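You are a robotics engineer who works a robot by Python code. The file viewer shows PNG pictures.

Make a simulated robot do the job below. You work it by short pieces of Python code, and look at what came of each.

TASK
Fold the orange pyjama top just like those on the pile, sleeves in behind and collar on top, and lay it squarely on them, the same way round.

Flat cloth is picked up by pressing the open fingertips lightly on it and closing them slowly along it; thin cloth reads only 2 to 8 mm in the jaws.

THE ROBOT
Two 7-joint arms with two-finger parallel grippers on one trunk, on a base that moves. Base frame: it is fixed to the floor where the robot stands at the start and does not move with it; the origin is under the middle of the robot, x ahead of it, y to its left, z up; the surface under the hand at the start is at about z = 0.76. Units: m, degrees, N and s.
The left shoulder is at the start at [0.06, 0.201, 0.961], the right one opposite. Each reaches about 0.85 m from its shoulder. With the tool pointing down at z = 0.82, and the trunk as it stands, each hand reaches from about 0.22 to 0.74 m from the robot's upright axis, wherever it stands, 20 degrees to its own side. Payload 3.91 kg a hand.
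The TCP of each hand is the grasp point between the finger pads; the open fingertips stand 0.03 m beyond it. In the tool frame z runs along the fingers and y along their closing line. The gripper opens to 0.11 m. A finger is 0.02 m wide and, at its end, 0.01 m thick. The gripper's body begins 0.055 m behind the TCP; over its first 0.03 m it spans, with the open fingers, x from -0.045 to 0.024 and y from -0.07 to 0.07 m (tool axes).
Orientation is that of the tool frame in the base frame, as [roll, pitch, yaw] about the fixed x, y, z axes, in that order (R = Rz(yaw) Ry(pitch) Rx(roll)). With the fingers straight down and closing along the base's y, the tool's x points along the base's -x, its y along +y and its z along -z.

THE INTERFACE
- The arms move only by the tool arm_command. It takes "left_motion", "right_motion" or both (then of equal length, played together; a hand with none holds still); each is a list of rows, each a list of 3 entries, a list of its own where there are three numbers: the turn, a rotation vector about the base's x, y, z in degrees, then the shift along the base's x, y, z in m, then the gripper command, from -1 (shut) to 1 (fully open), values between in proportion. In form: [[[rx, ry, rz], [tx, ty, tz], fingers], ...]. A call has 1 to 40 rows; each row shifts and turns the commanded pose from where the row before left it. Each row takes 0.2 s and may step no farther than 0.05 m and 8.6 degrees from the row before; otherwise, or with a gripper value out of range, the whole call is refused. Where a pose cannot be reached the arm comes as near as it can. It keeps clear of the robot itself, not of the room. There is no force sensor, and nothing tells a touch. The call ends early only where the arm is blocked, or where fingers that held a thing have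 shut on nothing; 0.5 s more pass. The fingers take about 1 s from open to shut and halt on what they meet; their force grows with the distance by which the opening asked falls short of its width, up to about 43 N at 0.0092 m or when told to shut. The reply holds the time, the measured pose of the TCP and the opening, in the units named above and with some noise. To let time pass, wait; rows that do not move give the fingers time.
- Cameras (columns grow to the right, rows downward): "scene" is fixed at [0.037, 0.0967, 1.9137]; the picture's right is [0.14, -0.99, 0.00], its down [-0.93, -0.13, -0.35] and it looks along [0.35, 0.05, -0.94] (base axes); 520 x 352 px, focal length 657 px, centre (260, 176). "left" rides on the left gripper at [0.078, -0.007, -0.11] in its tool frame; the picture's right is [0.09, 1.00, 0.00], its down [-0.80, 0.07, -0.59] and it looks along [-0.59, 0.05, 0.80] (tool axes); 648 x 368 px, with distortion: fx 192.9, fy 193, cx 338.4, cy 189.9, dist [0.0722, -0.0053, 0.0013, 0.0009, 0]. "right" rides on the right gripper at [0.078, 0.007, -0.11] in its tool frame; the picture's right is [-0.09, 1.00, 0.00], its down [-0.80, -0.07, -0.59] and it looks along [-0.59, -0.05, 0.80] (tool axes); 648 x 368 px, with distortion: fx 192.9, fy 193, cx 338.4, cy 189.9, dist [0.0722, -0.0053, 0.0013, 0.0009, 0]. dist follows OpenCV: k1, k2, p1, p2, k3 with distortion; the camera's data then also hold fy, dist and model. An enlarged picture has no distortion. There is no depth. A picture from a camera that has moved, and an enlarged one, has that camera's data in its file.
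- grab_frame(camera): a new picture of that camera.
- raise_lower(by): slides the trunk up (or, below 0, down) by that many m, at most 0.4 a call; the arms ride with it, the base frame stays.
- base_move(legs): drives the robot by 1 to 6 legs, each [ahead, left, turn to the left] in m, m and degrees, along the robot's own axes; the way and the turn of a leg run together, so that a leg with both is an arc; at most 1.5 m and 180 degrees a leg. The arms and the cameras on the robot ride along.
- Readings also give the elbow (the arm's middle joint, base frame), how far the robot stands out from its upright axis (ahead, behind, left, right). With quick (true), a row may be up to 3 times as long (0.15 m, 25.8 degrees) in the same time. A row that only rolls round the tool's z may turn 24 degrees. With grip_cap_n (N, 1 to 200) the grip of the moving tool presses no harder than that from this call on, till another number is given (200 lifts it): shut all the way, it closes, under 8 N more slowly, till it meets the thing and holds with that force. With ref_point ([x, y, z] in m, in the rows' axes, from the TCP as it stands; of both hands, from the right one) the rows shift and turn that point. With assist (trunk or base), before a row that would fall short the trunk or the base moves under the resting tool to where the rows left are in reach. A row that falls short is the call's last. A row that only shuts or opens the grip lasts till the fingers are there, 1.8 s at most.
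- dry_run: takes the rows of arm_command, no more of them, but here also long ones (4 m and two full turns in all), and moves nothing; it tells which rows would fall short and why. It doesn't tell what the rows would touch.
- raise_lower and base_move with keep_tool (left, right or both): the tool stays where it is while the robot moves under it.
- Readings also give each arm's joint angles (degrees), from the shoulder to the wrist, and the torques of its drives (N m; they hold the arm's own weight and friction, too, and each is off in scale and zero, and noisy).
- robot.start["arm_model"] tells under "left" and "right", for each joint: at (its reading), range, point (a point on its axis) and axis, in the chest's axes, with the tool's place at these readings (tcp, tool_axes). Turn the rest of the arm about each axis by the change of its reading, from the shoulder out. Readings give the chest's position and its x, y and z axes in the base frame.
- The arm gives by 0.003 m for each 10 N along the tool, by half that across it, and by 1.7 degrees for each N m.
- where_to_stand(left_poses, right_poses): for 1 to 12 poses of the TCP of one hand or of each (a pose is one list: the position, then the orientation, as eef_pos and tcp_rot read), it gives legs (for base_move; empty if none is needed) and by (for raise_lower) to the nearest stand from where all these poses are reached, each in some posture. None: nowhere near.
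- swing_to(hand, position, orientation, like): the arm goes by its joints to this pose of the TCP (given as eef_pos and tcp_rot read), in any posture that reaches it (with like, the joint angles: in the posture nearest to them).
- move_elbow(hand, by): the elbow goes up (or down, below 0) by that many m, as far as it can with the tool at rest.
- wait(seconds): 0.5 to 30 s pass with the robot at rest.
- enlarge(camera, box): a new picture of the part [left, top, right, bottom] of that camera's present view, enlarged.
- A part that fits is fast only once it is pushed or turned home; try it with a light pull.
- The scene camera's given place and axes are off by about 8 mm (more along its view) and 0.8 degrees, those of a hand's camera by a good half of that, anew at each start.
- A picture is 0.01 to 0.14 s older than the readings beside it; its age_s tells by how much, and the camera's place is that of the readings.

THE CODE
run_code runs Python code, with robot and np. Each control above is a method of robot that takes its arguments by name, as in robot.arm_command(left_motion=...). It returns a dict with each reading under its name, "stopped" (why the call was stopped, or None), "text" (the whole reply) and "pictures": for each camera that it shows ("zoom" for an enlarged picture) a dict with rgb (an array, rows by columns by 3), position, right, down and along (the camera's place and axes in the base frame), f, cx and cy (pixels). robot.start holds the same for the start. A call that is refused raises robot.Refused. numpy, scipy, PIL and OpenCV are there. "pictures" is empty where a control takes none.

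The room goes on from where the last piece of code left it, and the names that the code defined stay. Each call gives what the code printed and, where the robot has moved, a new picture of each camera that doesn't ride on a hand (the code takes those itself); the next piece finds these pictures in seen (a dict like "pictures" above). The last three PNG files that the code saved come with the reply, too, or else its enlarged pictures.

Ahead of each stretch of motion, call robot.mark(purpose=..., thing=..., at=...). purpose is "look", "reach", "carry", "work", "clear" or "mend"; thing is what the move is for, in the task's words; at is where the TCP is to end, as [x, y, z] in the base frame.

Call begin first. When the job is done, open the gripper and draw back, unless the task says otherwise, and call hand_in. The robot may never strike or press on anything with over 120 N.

Request:
begin()

```text
The code runs in /workdir/runs/start0.
time: 0.0
left_eef_pos: [0.4648, 0.3619, 1.0089]
left_tcp_rot: [180.0, -0.1, 180.0]
left_grip_width: 0.11
left_joint angles: [5.7, 16.8, -4.2, 78.9, -18.8, 81.4, -7.3]
left_joint torques: [-3.98, -16.46, 1.38, -6.83, -0.04, -0.02, -0.03]
left_elbow: [0.157, 0.321, 1.262]
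right_eef_pos: [0.4443, -0.0326, 1.0911]
right_tcp_rot: [180.0, -0.1, 180.0]
right_grip_width: 0.11
right_joint angles: [-43.3, 28.7, -12.6, 69.0, -11.0, 93.5, 32.0]
right_joint torques: [-3.21, -10.21, 0.91, -6.2, 0.04, 0.08, 0.08]
right_elbow: [0.178, -0.198, 1.278]
trunk travel left (down, up): [-0.405, 0.185]
robot x, y, heading: [0.0013, -0.002, 0.1]
stands out: [0.51, 0.29, 0.43, 0.3]
chest position: [0.0017, 0.0007, 0.9611]
chest axes: [[1.0, 0.0, -0.0018], [0.0, 1.0, -0.0008], [0.0018, 0.0008, 1.0]]
at 0 s; pictures: scene
```

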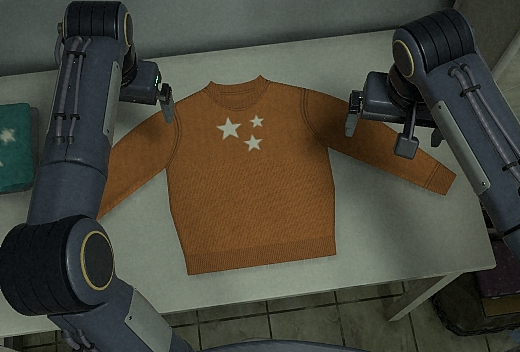

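```python
import numpy as np, cv2
from PIL import Image
print(robot.start.keys())
for k,v in robot.start.items():
    if k not in ('pictures','text'): print(k,v)
P={}
for c in ['scene','left','right']:
    r=robot.grab_frame(camera=c)
    p=r['pictures'][c]; P[c]=p
    print(c,{k:v for k,v in p.items() if k!='rgb'})
    im=Image.fromarray(p['rgb']); im=im.resize((im.width*2,im.height*2),Image.LANCZOS); im.save(f'{c}0.png')
```

```text
dict_keys(['stopped', 'text', 'time', 'left_eef_pos', 'left_tcp_rot', 'left_grip_width', 'left_joint angles', 'left_joint torques', 'left_elbow', 'right_eef_pos', 'right_tcp_rot', 'right_grip_width', 'right_joint angles', 'right_joint torques', 'right_elbow', 'trunk travel left (down, up)', 'robot x, y, heading', 'stands out', 'chest position', 'chest axes', 'pictures', 'arm_model'])
stopped None
time 0.0
left_eef_pos [0.4648, 0.3619, 1.0089]
left_tcp_rot [180.0, -0.1, 180.0]
left_grip_width 0.11
left_joint angles [5.7, 16.8, -4.2, 78.9, -18.8, 81.4, -7.3]
left_joint torques [-3.98, -16.46, 1.38, -6.83, -0.04, -0.02, -0.03]
left_elbow [0.157, 0.321, 1.262]
right_eef_pos [0.4443, -0.0326, 1.0911]
right_tcp_rot [180.0, -0.1, 180.0]
right_grip_width 0.11
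right_joint angles [-43.3, 28.7, -12.6, 69.0, -11.0, 93.5, 32.0]
right_joint torques [-3.21, -10.21, 0.91, -6.2, 0.04, 0.08, 0.08]
right_elbow [0.178, -0.198, 1.278]
trunk travel left (down, up) [-0.405, 0.185]
robot x, y, heading [0.0013, -0.002, 0.1]
stands out [0.51, 0.29, 0.43, 0.3]
chest position [0.0017, 0.0007, 0.9611]
chest axes [[1.0, 0.0, -0.0018], [0.0, 1.0, -0.0008], [0.0018, 0.0008, 1.0]]
arm_model {'left': {'at': [5.71, 16.78, -4.21, 78.85, -18.8, 81.37, -7.33], 'range': [[-129.0, 129.0], [-84.0, 118.0], [-147.0, 147.0], [2.0, 152.0], [-164.0, 164.0], [-115.0, 115.0], [-172.0, 172.0]], 'point': [[0.0586, 0.1456, -0.1507], [0.0583, 0.2007, 0.0005], [0.0873, 0.2366, 0.0908], [0.1549, 0.3205, 0.3014], [0.2528, 0.3332, 0.2866], [0.4609, 0.3601, 0.2552], [0.461, 0.3602, 0.1852]], 'axis': [[-0.0017, 0.3422, 0.9396], [-0.0989, 0.935, -0.3407], [-0.2857, -0.3546, -0.8903], [-0.1686, 0.9331, -0.3176], [-0.9808, -0.1268, 0.1481], [-0.128, 0.9918, 0.0012], [-0.0018, -0.0014, 1.0]], 'slides': [False, False, False, False, False, False, False], 'tcp': [0.4613, 0.3604, 0.0502], 'tool_axes': [[-1.0, -0.0005, -0.0018], [-0.0005, 1.0, 0.0014], [0.0018, 0.0014, -1.0]]}, 'right': {'at': [-43.32, 28.71, -12.63, 69.04, -10.98, 93.48, 31.98], 'range': [[-129.0, 129.0], [-84.0, 118.0], [-147.0, 147.0], [2.0, 152.0], [-164.0, 164.0], [-115.0, 115.0], [-172.0, 172.0]], 'point': [[0.0586, -0.1468, -0.151], [0.0583, -0.2021, 0.0002], [0.0936, -0.2013, 0.0952], [0.1759, -0.1994, 0.3171], [0.2604, -0.1466, 0.3234], [0.44, -0.0345, 0.3367], [0.4401, -0.0344, 0.2667]], 'axis': [[0.0017, 0.3436, -0.9391], [-0.6865, 0.6833, 0.2488], [0.3478, 0.0081, 0.9375], [-0.5302, 0.8264, 0.1896], [0.8465, 0.5287, 0.063], [-0.5297, 0.8482, -0.0005], [0.0023, 0.0008, -1.0]], 'slides': [False, False, False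, False, False, False, False], 'tcp': [0.4404, -0.0343, 0.1317], 'tool_axes': [[-1.0, -0.0002, -0.0023], [-0.0002, 1.0, 0.0008], [0.0023, 0.0008, -1.0]]}}
scene {'position': array([0.037 , 0.0967, 1.9137]), 'right': array([ 0.1361, -0.9907,  0.    ]), 'down': array([-0.9269, -0.1273, -0.3532]), 'along': array([ 0.3499,  0.0481, -0.9356]), 'f': 656.8, 'cx': 260.0, 'cy': 176.0, 'age_s': 0.09}
left {'position': array([0.3859, 0.355 , 1.119 ]), 'right': array([-8.820e-02,  9.961e-01, -6.000e-04]), 'down': array([0.8022, 0.0714, 0.5928]), 'along': array([ 0.5906,  0.0517, -0.8053]), 'f': 192.9, 'cx': 338.4, 'cy': 189.9, 'fy': 193.0, 'dist': array([ 0.0722, -0.0053,  0.0013,  0.0009,  0.    ]), 'model': 'radial', 'age_s': 0.092}
right {'position': array([ 0.3664, -0.0258,  1.2013]), 'right': array([ 0.0882,  0.9961, -0.0014]), 'down': array([ 0.8019, -0.0702,  0.5934]), 'along': array([ 0.591 , -0.0536, -0.8049]), 'f': 192.9, 'cx': 338.4, 'cy': 189.9, 'fy': 193.0, 'dist': array([ 0.0722, -0.0053,  0.0013,  0.0009,  0.    ]), 'model': 'radial', 'age_s': 0.099}
at 0 s; pictures: scene0.png, left0.png, right0.png
```

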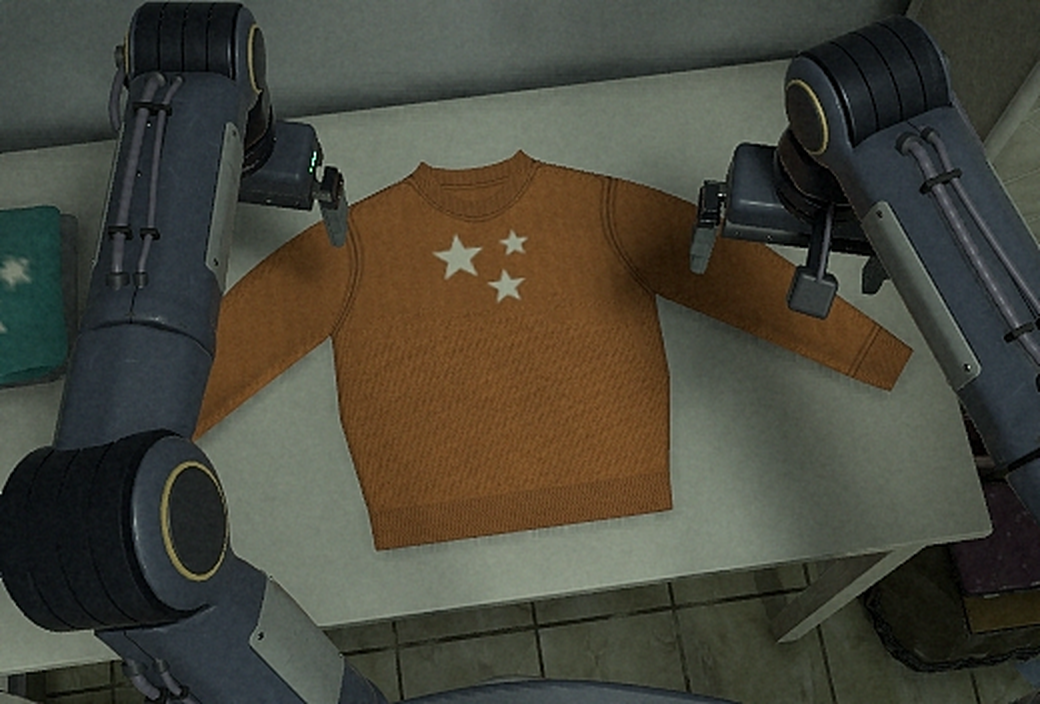

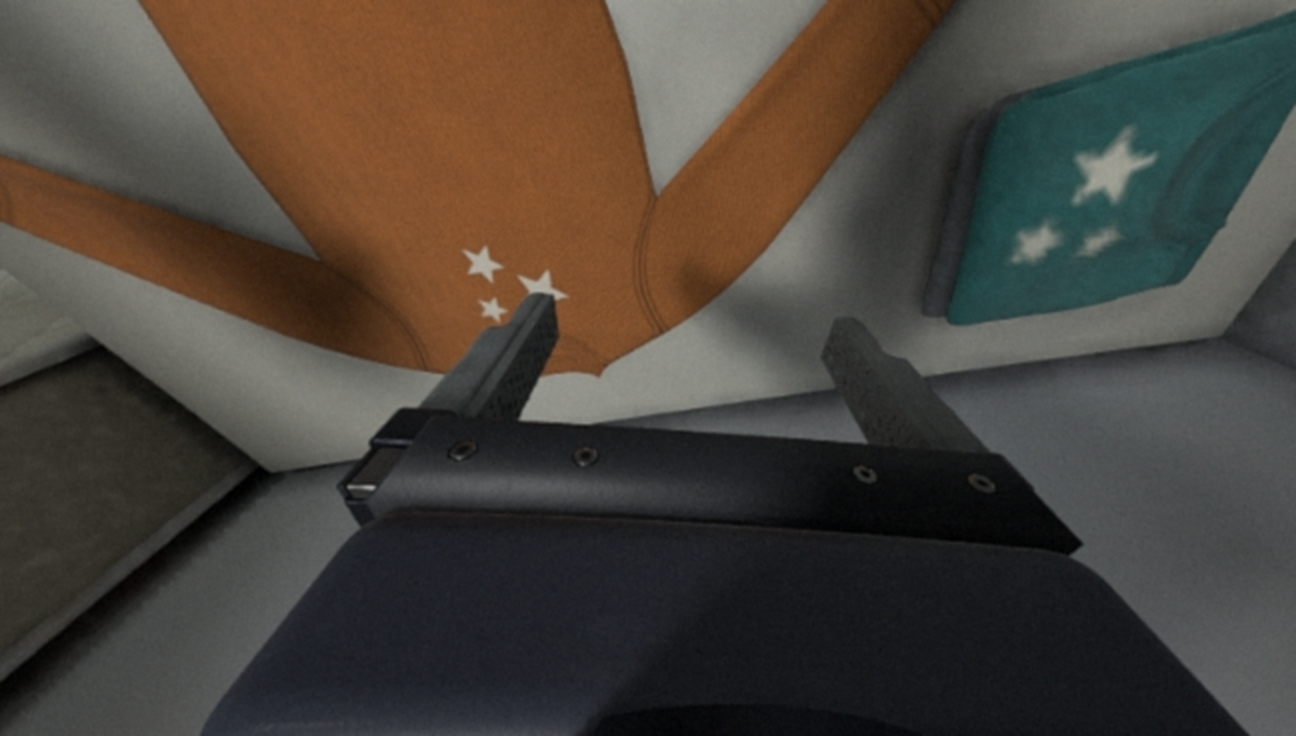

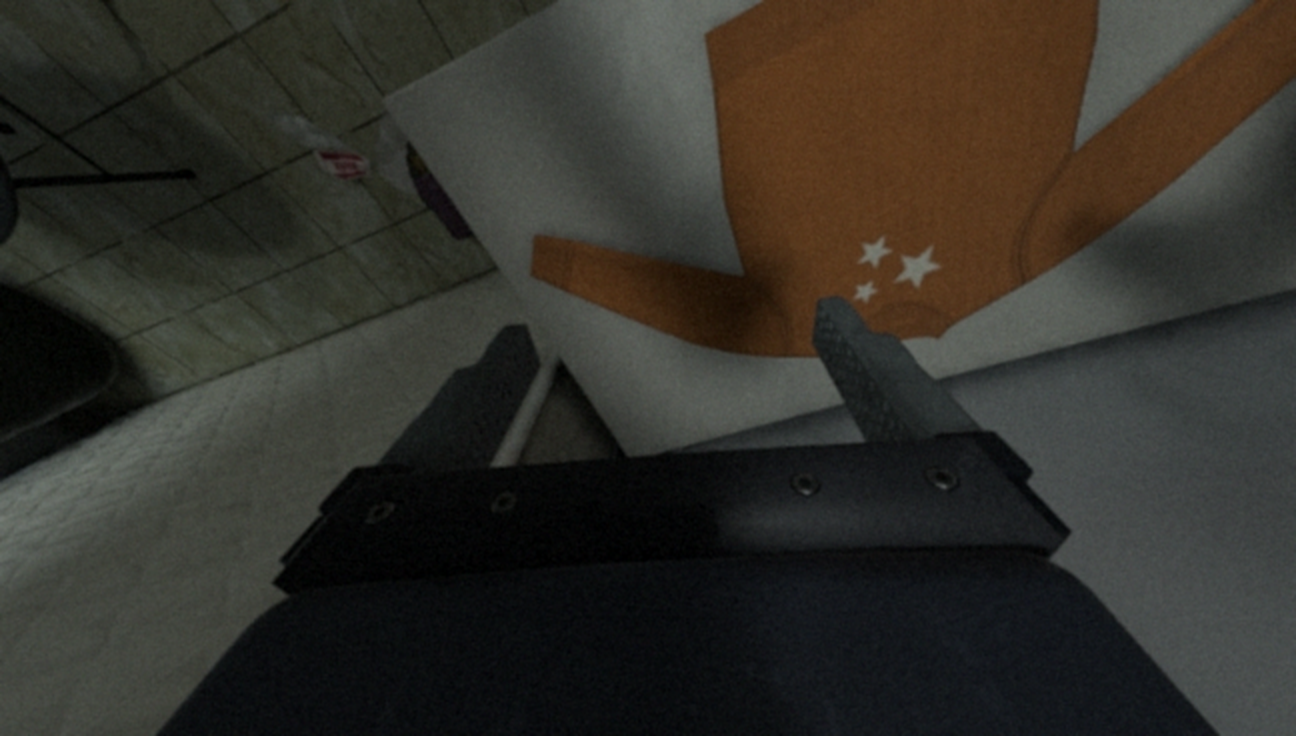

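```python
def proj(p,X):
    X=np.asarray(X,float); d=X-p['position']
    x=d@p['right']; y=d@p['down']; z=d@p['along']
    x=x/z; y=y/z
    if 'dist' in p and p.get('dist') is not None:
        k1,k2,p1,p2,k3=p['dist']; r2=x*x+y*y
        s=1+k1*r2+k2*r2**2+k3*r2**3
        x,y=x*s+2*p1*x*y+p2*(r2+2*x*x), y*s+p1*(r2+2*y*y)+2*p2*x*y
        bad=(r2>7)|(z<=0)
    else: bad=z<=0
    u=p['f']*x+p['cx']; v=p.get('fy',p['f'])*y+p['cy']
    u=np.where(bad,-1e4,u); v=np.where(bad,-1e4,v)
    return np.stack([u,v],-1)
def ray(p,uv):
    uv=np.asarray(uv,float).reshape(-1,1,2)
    K=np.array([[p['f'],0,p['cx']],[0,p.get('fy',p['f']),p['cy']],[0,0,1]])
    d=p.get('dist'); d=np.zeros(5) if d is None else np.array(d)
    n=cv2.undistortPointsIter(uv,K,d,None,None,(cv2.TERM_CRITERIA_COUNT,100,0)).reshape(-1,2)
    return n[:,:1]*p['right']+n[:,1:]*p['down']+p['along']
def hit(p,uv,z=0.76):
    r=ray(p,uv); t=(z-p['position'][2])/r[:,2]
    return p['position']+r*t[:,None]
def ortho(p,xr=(0.1,0.9),yr=(-0.4,1.1),z=0.76,s=900,grid=True,gain=1.3,step=0.05):
    H=int((xr[1]-xr[0])*s); W=int((yr[1]-yr[0])*s)
    xs=xr[1]-np.arange(H)/s; ys=yr[1]-np.arange(W)/s
    X=np.stack([np.repeat(xs[:,None],W,1),np.repeat(ys[None],H,0),np.full((H,W),z)],-1)
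    uv=proj(p,X).astype(np.float32)
    im=cv2.remap(p['rgb'],uv[...,0],uv[...,1],cv2.INTER_CUBIC)
    im=np.clip(im*gain,0,255).astype(np.uint8)
    if grid:
        ov=im.copy()
        for x in np.arange(np.ceil(xr[0]/step-1e-6)*step,xr[1],step):
            r=int(round((xr[1]-x)*s)); cv2.line(ov,(0,r),(W,r),(0,255,255),1); cv2.putText(im,f'{x:.2f}',(2,r-2),0,0.4,(255,255,0),1);cv2.putText(ov,f'{x:.2f}',(2,r-2),0,0.4,(255,255,0),1)
        for y in np.arange(np.ceil(yr[0]/step-1e-6)*step,yr[1],step):
            c=int(round((yr[1]-y)*s)); cv2.line(ov,(c,0),(c,H),(0,255,255),1); cv2.putText(im,f'{y:.2f}',(c+2,12),0,0.4,(255,255,0),1);cv2.putText(ov,f'{y:.2f}',(c+2,12),0,0.4,(255,255,0),1)
        im=cv2.addWeighted(im,0.75,ov,0.25,0)
    return im
def save(im,n): Image.fromarray(im).save(n)
for c in P: save(ortho(P[c]),f'o_{c}.png')
```

```text
at 0 s; pictures: o_scene.png, o_left.png, o_right.png
```

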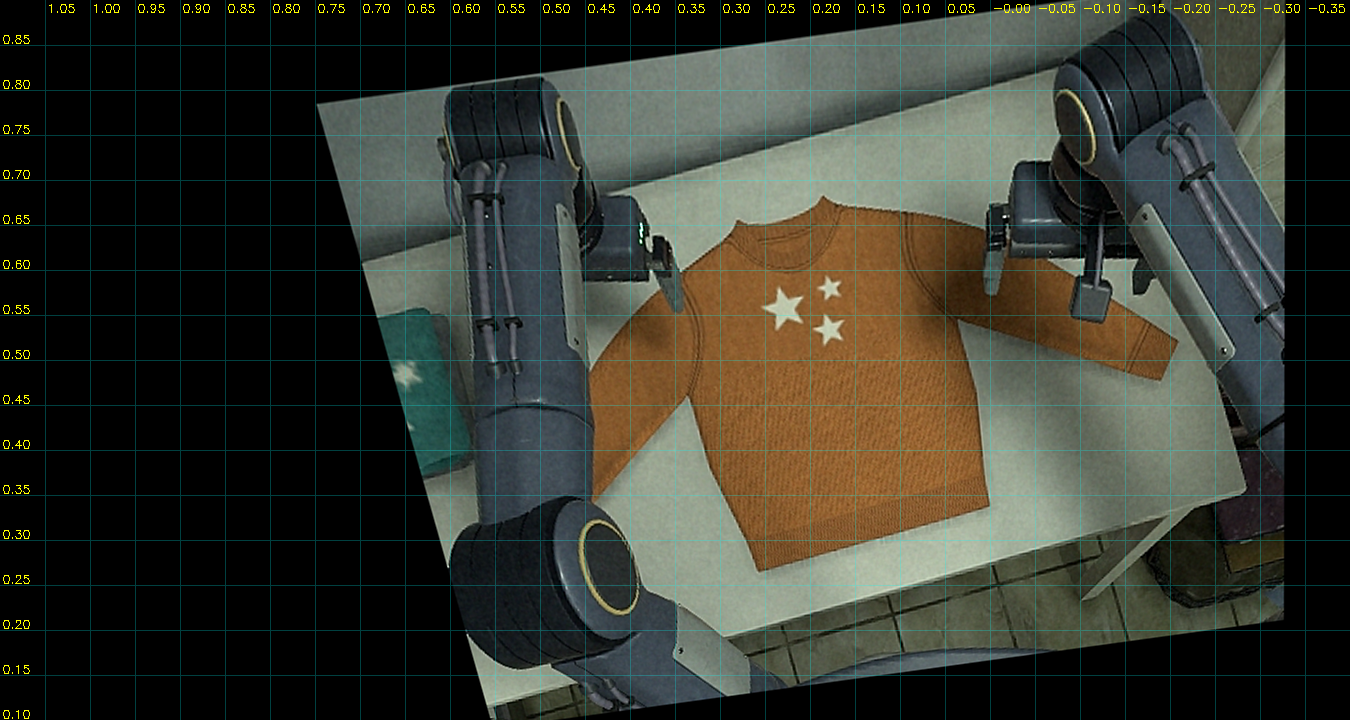

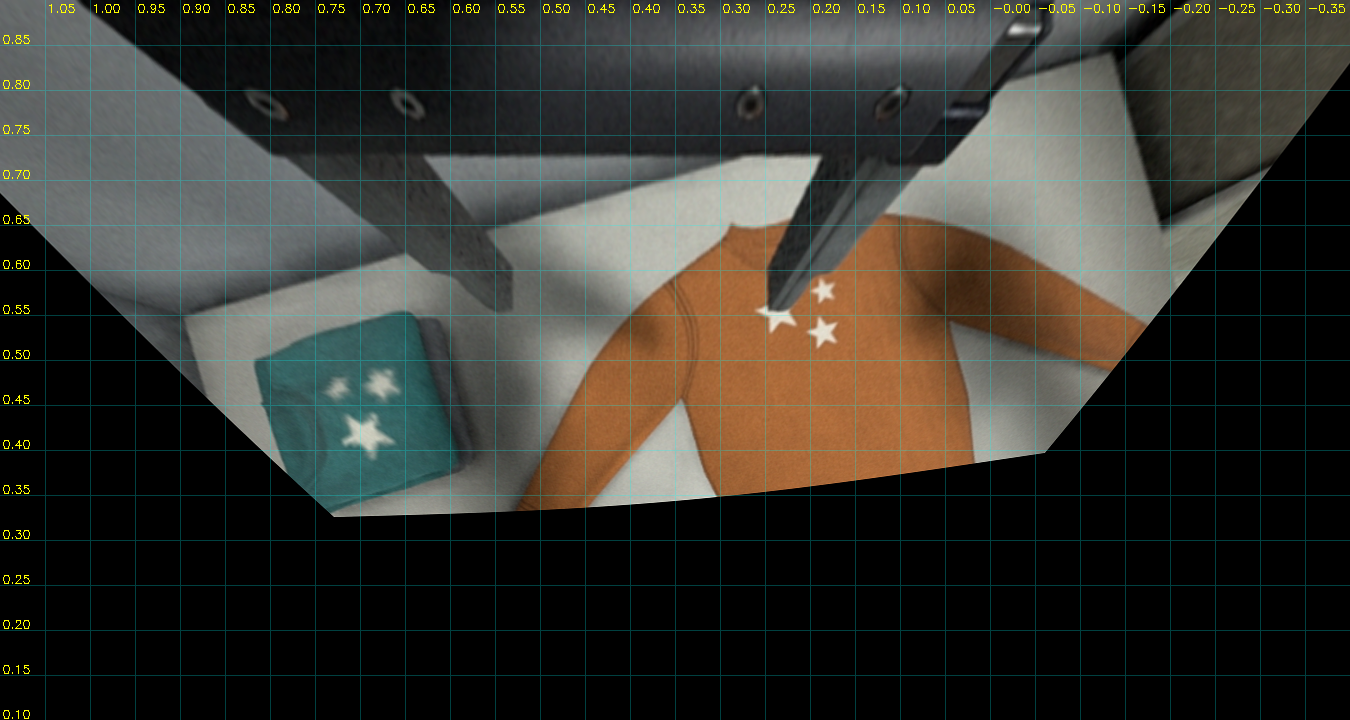

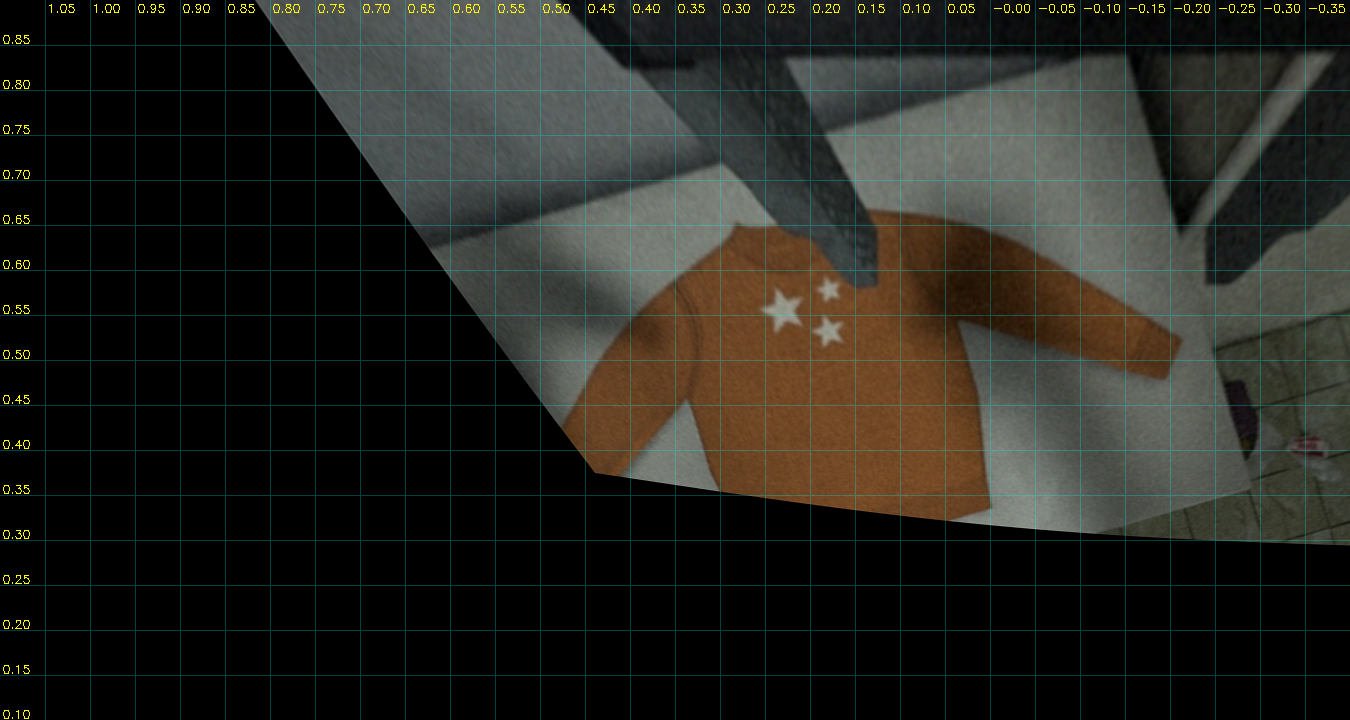

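```python
r=robot.enlarge(camera='left',box=[440,0,648,180]); Z1=r['pictures']['zoom']; print(Z1['rgb'].shape)
save(np.clip(Z1['rgb']*1.5,0,255).astype(np.uint8),'z1.png')
r=robot.enlarge(camera='scene',box=[0,85,90,215]); Z2=r['pictures']['zoom']; print(Z2['rgb'].shape)
save(np.clip(Z2['rgb']*1.6,0,255).astype(np.uint8),'z2.png')
r=robot.enlarge(camera='scene',box=[140,60,360,290]); Z3=r['pictures']['zoom']; print(Z3['rgb'].shape)
save(np.clip(Z3['rgb']*1.4,0,255).astype(np.uint8),'z3.png')
```

```text
(372, 648, 3)
(352, 520, 3)
(352, 520, 3)
at 0 s; pictures: z1.png, z2.png, z3.png
```

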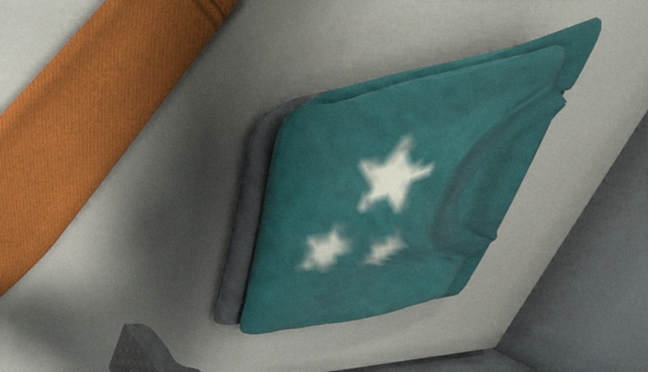

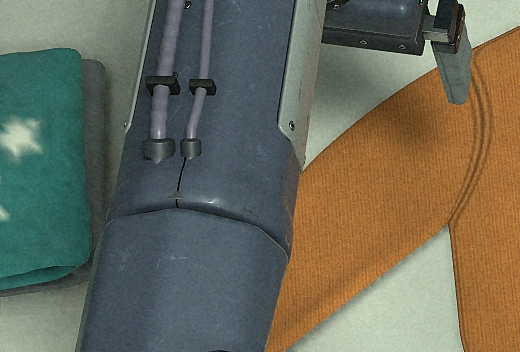

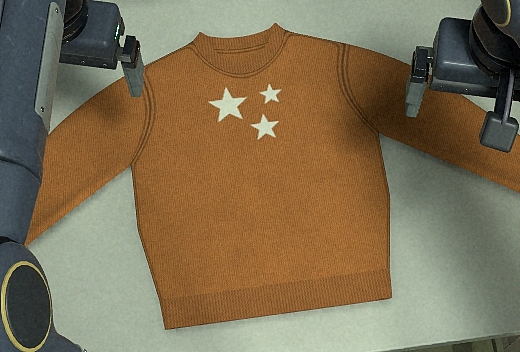

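```python
S=P['scene']
def tri(obs):
    A=np.zeros((3,3)); b=np.zeros(3)
    for p,uv in obs:
        r=ray(p,uv)[0]; r/=np.linalg.norm(r); M=np.eye(3)-np.outer(r,r); A+=M; b+=M@p['position']
    X=np.linalg.solve(A,b)
    return X,[np.round(proj(p,X)-uv,1) for p,uv in obs]
# table near edge / far edge from scene
e=hit(S,np.array([[330,626],[990,535],[0,155],[780,59]])/2)
print(e)
print('near edge angle',np.degrees(np.arctan2(*(e[1]-e[0])[[0,1]]*[1,-1])),'far',np.degrees(np.arctan2(*(e[3]-e[2])[[0,1]]*[1,-1])))
pts={'hemL':(376,549),'hemR':(672,509),'pitL':(331,337),'pitR':(655,294),'colL':(422,162),'colR':(521,150),'cuffRt':(913,350),'cuffRb':(892,390),'shR':(612,177),'sideL':(341,420),'sideR':(669,375),'nkL':(411,176),'nkR':(535,160)}
G={k:hit(S,np.array(v)/2-0.25)[0] for k,v in pts.items()}
for k,v in G.items(): print(k,v.round(3))
for a,b in [('hemL','hemR'),('pitL','pitR'),('colL','colR'),('sideL','sideR')]:
    d=G[b]-G[a]; print(a,np.linalg.norm(d).round(3),np.degrees(np.arctan2(d[0],-d[1])).round(1))
# stars triangulation
print(tri([(S,np.array([505,286])/2-.25),(P['left'],np.array([482,264])/2-.25),(P['right'],np.array([875,252])/2-.25)]))
print(tri([(P['left'],np.array([482,264])/2-.25),(P['right'],np.array([875,252])/2-.25)]))
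print(tri([(P['left'],np.array([656,196])/2-.25),(P['right'],np.array([1075,149])/2-.25)]))
print('pile star',tri([(Z2,np.array([19,135.])),(Z1,np.array([324,250.]))]))
print('pile corner',tri([(Z2,np.array([76,51.])),(Z1,np.array([243,332.]))]))
print('grey corner',tri([(Z2,np.array([103,62.])),(Z1,np.array([217,322.]))]))
```

```text
[[ 0.19346186  0.28513135  0.76      ]
 [ 0.35268184 -0.28298614  0.76      ]
 [ 0.60563482  0.69714731  0.76      ]
 [ 0.82279226 -0.06433277  0.76      ]]
near edge angle 15.656000988488639 far 15.916989127429128
hemL [0.266 0.258 0.76 ]
hemR [0.338 0.001 0.76 ]
pitL [0.46  0.335 0.76 ]
pitR [0.545 0.037 0.76 ]
colL [0.655 0.28  0.76 ]
colR [0.682 0.185 0.76 ]
cuffRt [ 0.521 -0.209  0.76 ]
cuffRb [ 0.479 -0.191  0.76 ]
shR [0.665 0.092 0.76 ]
sideL [0.38  0.311 0.76 ]
sideR [0.465 0.016 0.76 ]
nkL [0.639 0.289 0.76 ]
nkR [0.673 0.17  0.76 ]
hemL 0.267 15.6
pitL 0.31 16.0
colL 0.099 15.7
sideL 0.307 16.1
(array([0.53446336, 0.1819342 , 0.75501309]), [array([-1. ,  0.6]), array([-0.5,  0.5]), array([-0.5,  0.3])])
(array([0.53373588, 0.18291634, 0.75493049]), [array([-0. ,  0.1]), array([-0. , -0.1])])
(array([0.45796389, 0.34277124, 0.75359895]), [array([ 0. , -0.8]), array([-0.3,  0.8])])
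pile star (array([0.45829619, 0.61621368, 0.82801164]), [array([0.4, 1.9]), array([0.2, 1.9])])
pile corner (array([0.5284141 , 0.59963379, 0.81828894]), [array([-0.3,  2.2]), array([-0.6,  1.9])])
grey corner (array([0.52796142, 0.58462238, 0.80549422]), [array([-0.3,  2.9]), array([-0.5,  2.5])])
at 0 s; pictures: none, as the robot has not moved
```

```python
from scipy.spatial.transform import Rotation as Rot
from scipy.optimize import least_squares
def blobs(p,thr=None):
    im=p['rgb'].astype(float)
    return im
def zoom(cam,box):
    return robot.enlarge(camera=cam,box=box)['pictures']['zoom']
ZL=zoom('left',[130,40,400,200]); ZR=zoom('right',[330,0,600,180]); ZS=zoom('scene',[150,60,350,200])
for n,z in [('a',ZL),('b',ZR),('c',ZS)]:
    im=Image.fromarray(np.clip(z['rgb']*1.5,0,255).astype(np.uint8)); im.resize((im.width*2,im.height*2),Image.LANCZOS).save(n+'.png')
    print({k:v for k,v in z.items() if k!='rgb'})
```

```text
{'position': array([0.3859, 0.355 , 1.119 ]), 'right': array([-8.820e-02,  9.961e-01, -6.000e-04]), 'down': array([0.8022, 0.0714, 0.5928]), 'along': array([ 0.5906,  0.0517, -0.8053]), 'f': 466.8, 'cx': 486.5, 'cy': 347.9, 'age_s': 0.092}
{'position': array([ 0.3664, -0.0258,  1.2013]), 'right': array([ 0.0882,  0.9961, -0.0014]), 'down': array([ 0.8019, -0.0702,  0.5934]), 'along': array([ 0.591 , -0.0536, -0.8049]), 'f': 421.0, 'cx': 73.8, 'cy': 392.5, 'age_s': 0.099}
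{'position': array([0.037 , 0.0967, 1.9137]), 'right': array([ 0.1361, -0.9907,  0.    ]), 'down': array([-0.9269, -0.1273, -0.3532]), 'along': array([ 0.3499,  0.0481, -0.9356]), 'f': 1651.5, 'cx': 285.1, 'cy': 291.7, 'age_s': 0.09}
at 0 s; pictures: a.png, b.png, c.png
```

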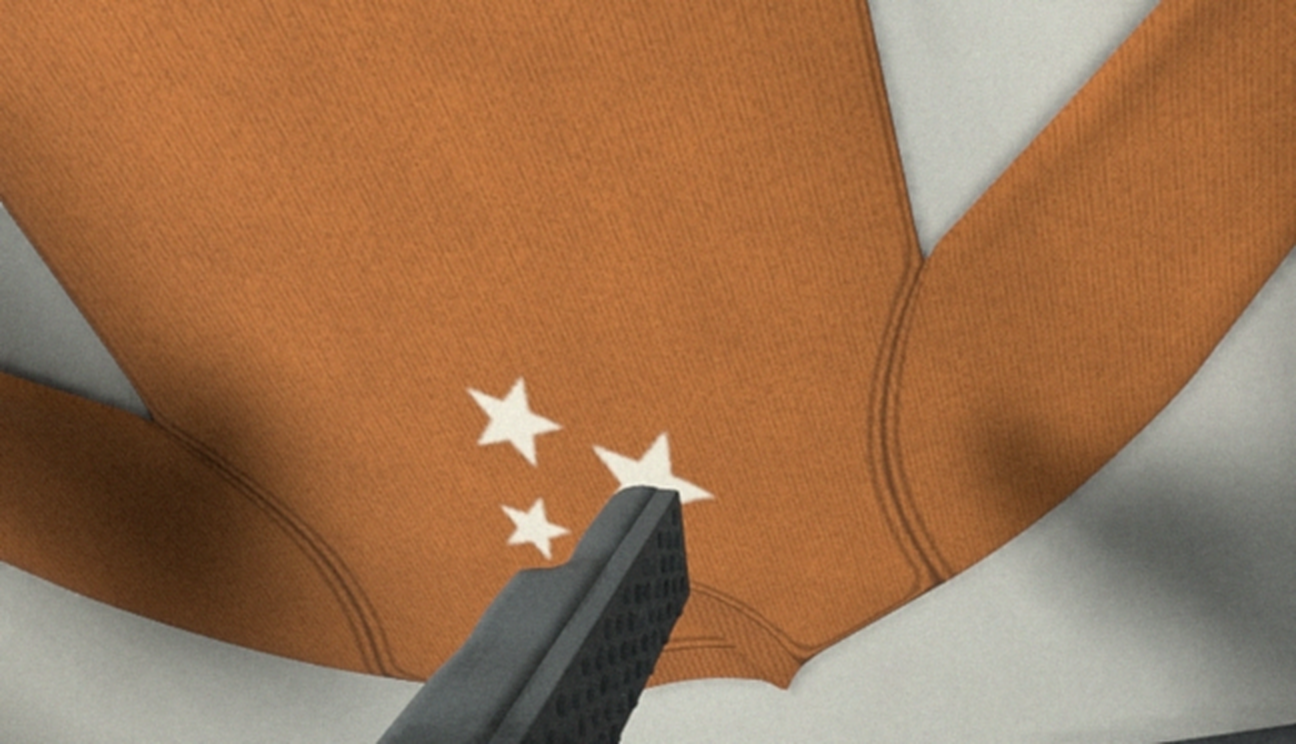

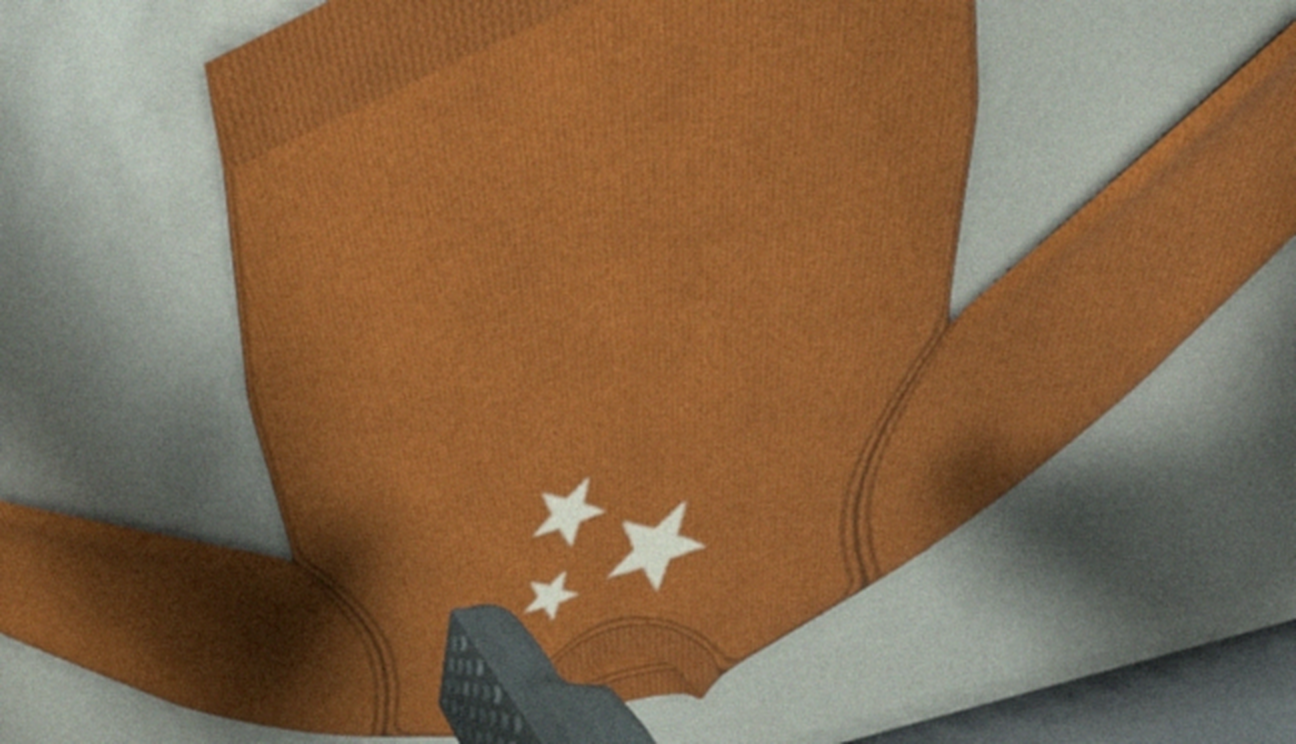

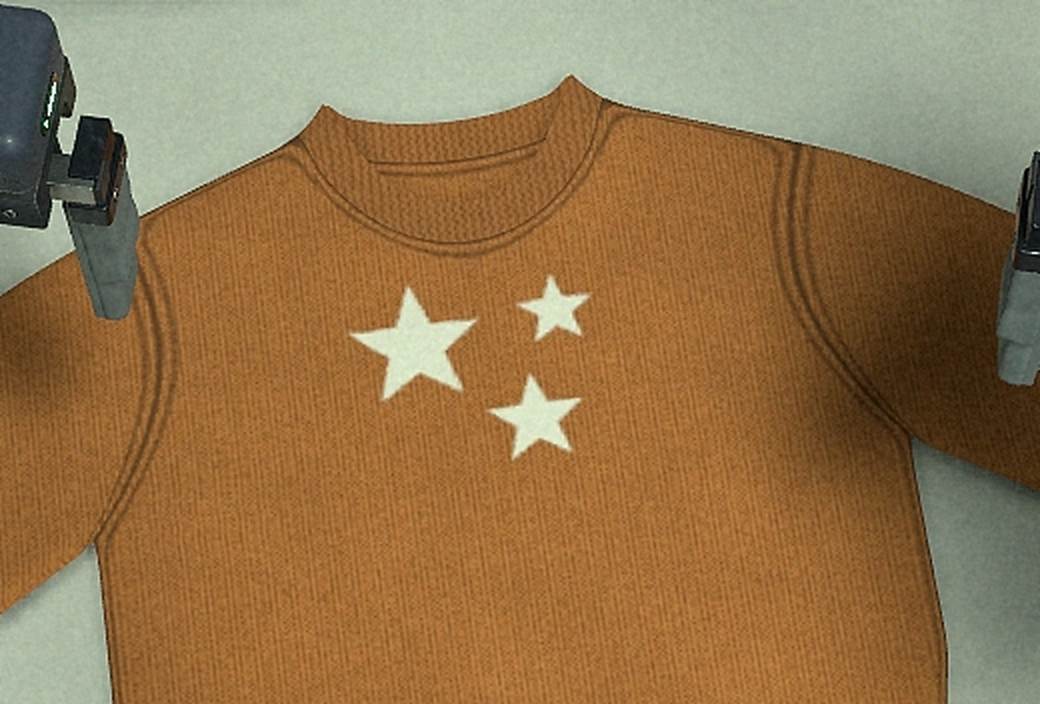

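```python
def corr(p,d):
    q=dict(p); B=np.stack([p['right'],p['down'],p['along']],1)
    B2=B@Rot.from_rotvec(d[3:]).as_matrix()
    q['position']=p['position']+B@d[:3]; q['right'],q['down'],q['along']=B2.T
    return q
h=lambda *a: np.array(a,float)/2-0.25
OB={'mid':[('left',ZL,h(514,420)),('right',ZR,h(567,512)),('scene',ZS,h(535,419))],
'small':[('left',ZL,h(535,527)),('right',ZR,h(550,595)),('scene',ZS,h(555,309))],
'pitL':[('left',ZL,h(924,261)),('right',ZR,h(949,320)),('scene',ZS,h(95,541))],
'pitR':[('left',ZL,h(151,416)),('right',ZR,h(293,558)),('scene',ZS,h(910,437))],
'colL':[('left',ZL,h(787,688)),('right',ZR,h(704,698)),('scene',ZS,h(324,104))],
'shR':[('left',ZL,h(378,676)),('right',ZR,h(385,735)),('scene',ZS,h(796,145))],
'hemR':[('right',ZR,h(206,64)),('scene',S,h(672,509))],
'cuffRt':[('right',P['right'],h(531,277)),('scene',S,h(913,350))],
'cuffRb':[('right',P['right'],h(534,236)),('scene',S,h(892,390))],
'tabNR':[('right',P['right'],h(384,97)),('scene',S,h(991,535))],
'pstar':[('left',Z1,np.array([324,250.])),('scene',Z2,np.array([19,135.]))],
'pcorner':[('left',Z1,np.array([243,332.])),('scene',Z2,np.array([76,51.]))],
}
names=list(OB); cams=['scene','left','right']
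X0=np.array([tri([(p,uv) for c,p,uv in OB[n]])[0] for n in names])
def res(x):
    D={c:x[6*i:6*i+6] for i,c in enumerate(cams)}; z0=x[18]; X=x[19:].reshape(-1,3); r=[]
    for n,Xi in zip(names,X):
        for c,p,uv in OB[n]: r+=list((proj(corr(p,D[c]),Xi)-uv)/(0.6 if n[0:2] not in('ps','pc') else 1.5))
        if n not in('pstar','pcorner'): r.append((Xi[2]-z0+(0.004 if n=='tabNR' else 0))/0.002)
    for c in cams:
        k=1 if c=='scene' else 0.55
        r+=list(D[c][:3]/(np.array([.004,.004,.008])*k))+list(D[c][3:]/(np.radians(0.46)*k))
    r.append((z0-0.763)/0.01)
    return np.array(r)
sol=least_squares(res,np.r_[np.zeros(18),0.76,X0.ravel()],x_scale=0.001)
DC={c:sol.x[6*i:6*i+6] for i,c in enumerate(cams)}
print(sol.cost,sol.x[18]); 
for c in cams: print(c,DC[c][:3].round(4),np.degrees(DC[c][3:]).round(2))
A=np.radians(15.8); U=np.array([np.cos(A),np.sin(A),0]); V=np.array([-np.sin(A),np.cos(A),0]); Zv=np.array([0,0,1.])
RT=np.stack([U,V,Zv],1)
def T(X): return np.asarray(X)@RT
def B(X): return np.asarray(X)@RT.T
for n,Xi in zip(names,sol.x[19:].reshape(-1,3)): print(n,Xi.round(4),T(Xi).round(4))
def orthoT(p,ur=(0.2,0.85),vr=(-0.42,0.78),z=0.758,s=1100,grid=True,gain=1.3,step=0.05):
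    q=dict(p); 
    for k in ['position','right','down','along']: q[k]=T(p[k])
    return ortho(q,ur,vr,z,s,grid,gain,step)
save(orthoT(corr(S,DC['scene'])),'a.png'); save(orthoT(corr(P['left'],DC['left'])),'b.png')
save(orthoT(corr(Z1,DC['left']),(0.42,0.76),(0.36,0.7),z=0.79,s=2400,gain=1.7,step=0.02),'c.png')
```

```text
15.157321331792524 0.7563952665293188
scene [-0.001   0.0006 -0.012 ] [-0.04 -0.11 -0.33]
left [-0.0024  0.0005 -0.0014] [ 0.03  0.13 -0.19]
right [ 0.0022 -0.0007  0.0032] [ 0.14 -0.12  0.28]
mid [0.5336 0.1823 0.7557] [0.563  0.0301 0.7557]
small [0.5806 0.1818 0.7558] [0.6081 0.0168 0.7558]
pitL [0.4598 0.3411 0.7555] [0.5353 0.203  0.7555]
pitR [0.5457 0.0387 0.7559] [ 0.5356 -0.1113  0.7559]
colL [0.6567 0.2866 0.7557] [0.71   0.097  0.7557]
shR [0.6634 0.0964 0.7599] [ 0.6646 -0.0879  0.7599]
hemR [0.3368 0.0021 0.7567] [ 0.3246 -0.0896  0.7567]
cuffRt [ 0.5239 -0.2103  0.7565] [ 0.4468 -0.345   0.7565]
cuffRb [ 0.4799 -0.1922  0.7566] [ 0.4095 -0.3156  0.7566]
tabNR [ 0.3556 -0.2876  0.7514] [ 0.2639 -0.3736  0.7514]
pstar [0.4621 0.6342 0.8067] [0.6173 0.4845 0.8067]
pcorner [0.538  0.6198 0.7918] [0.6865 0.4499 0.7918]
at 0 s; pictures: a.png, b.png, c.png
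```

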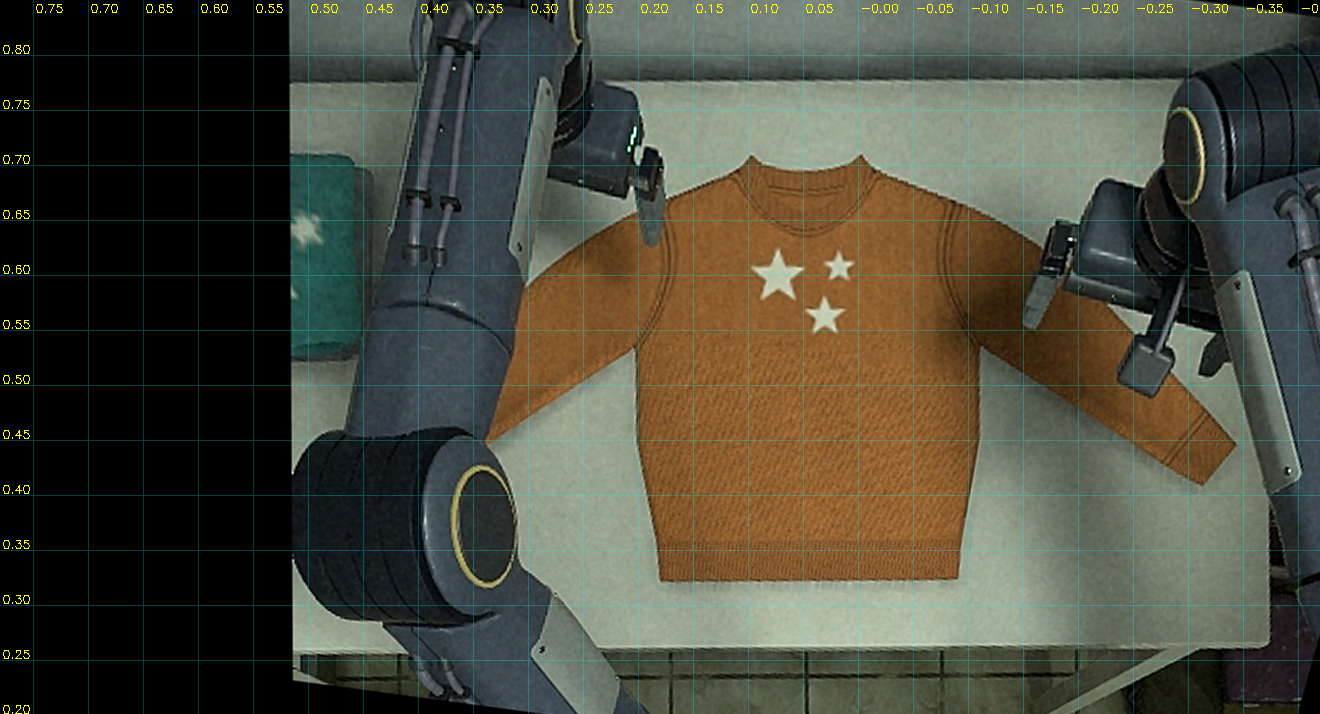

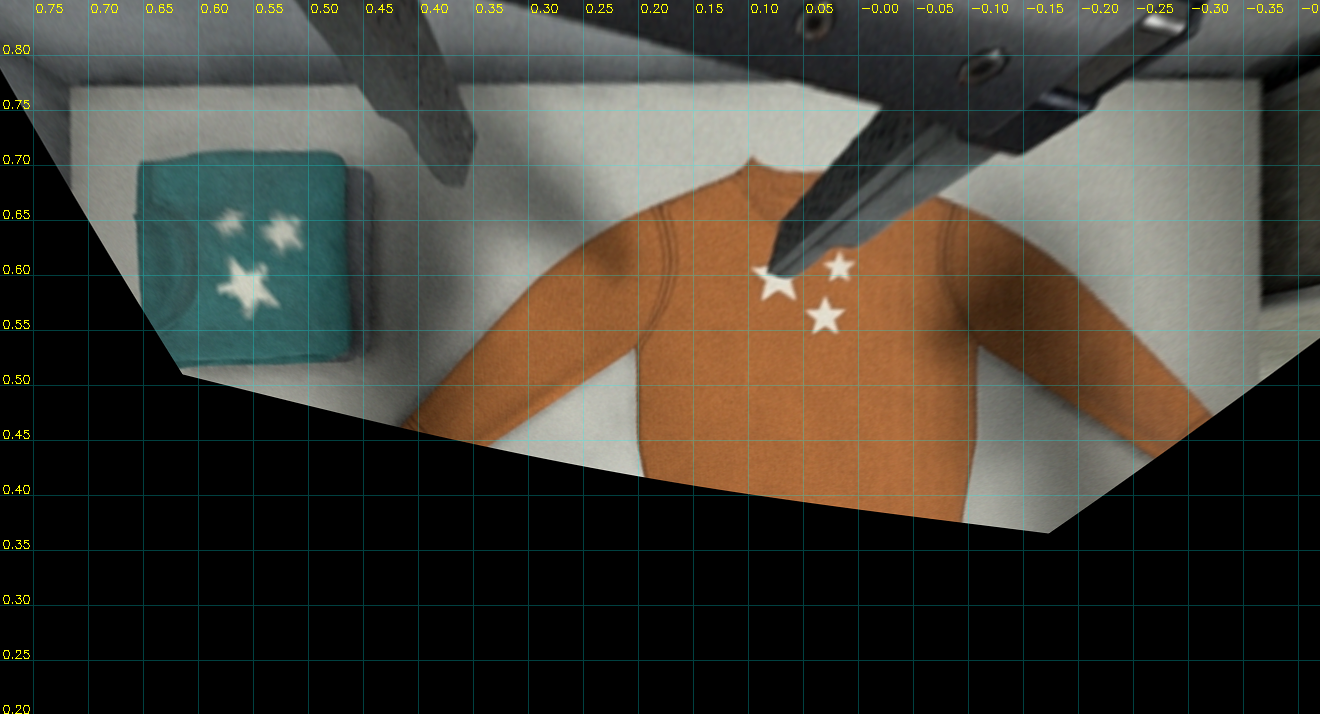

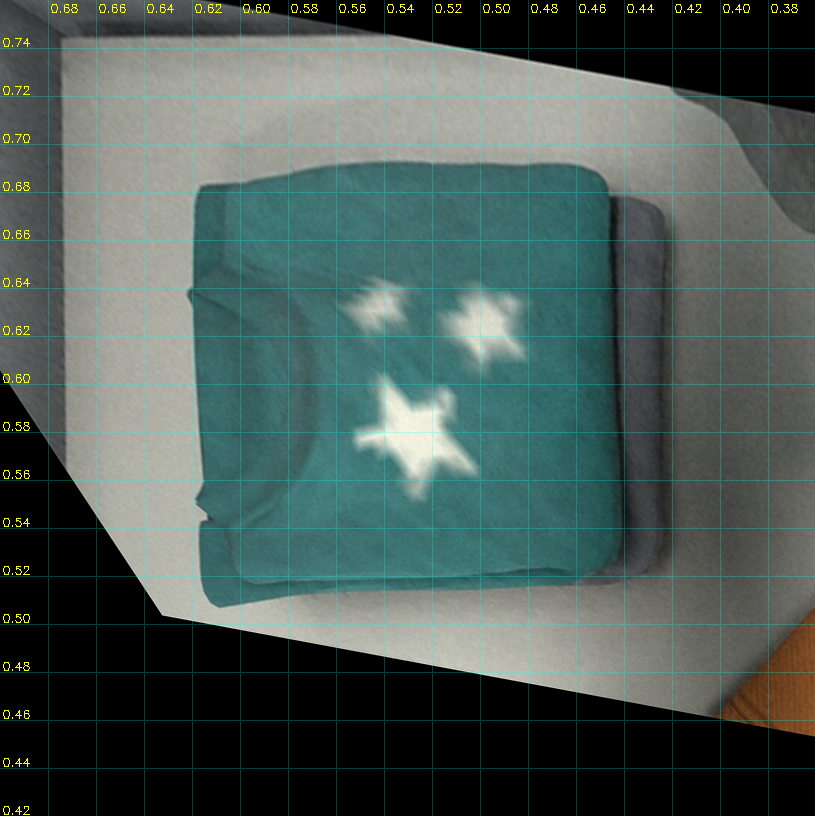

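```python
za=zoom('scene',[100,240,400,352]); zb=zoom('left',[480,60,648,260]); zc=zoom('right',[0,0,330,260])
for n,z,g in [('a',za,2.2),('b',zb,1.6),('c',zc,2.5)]:
    im=Image.fromarray(np.clip(z['rgb']*g,0,255).astype(np.uint8)); im.resize((im.width*2,im.height*2),Image.LANCZOS).save(n+'.png')
```

```text
at 0 s; pictures: a.png, b.png, c.png
```

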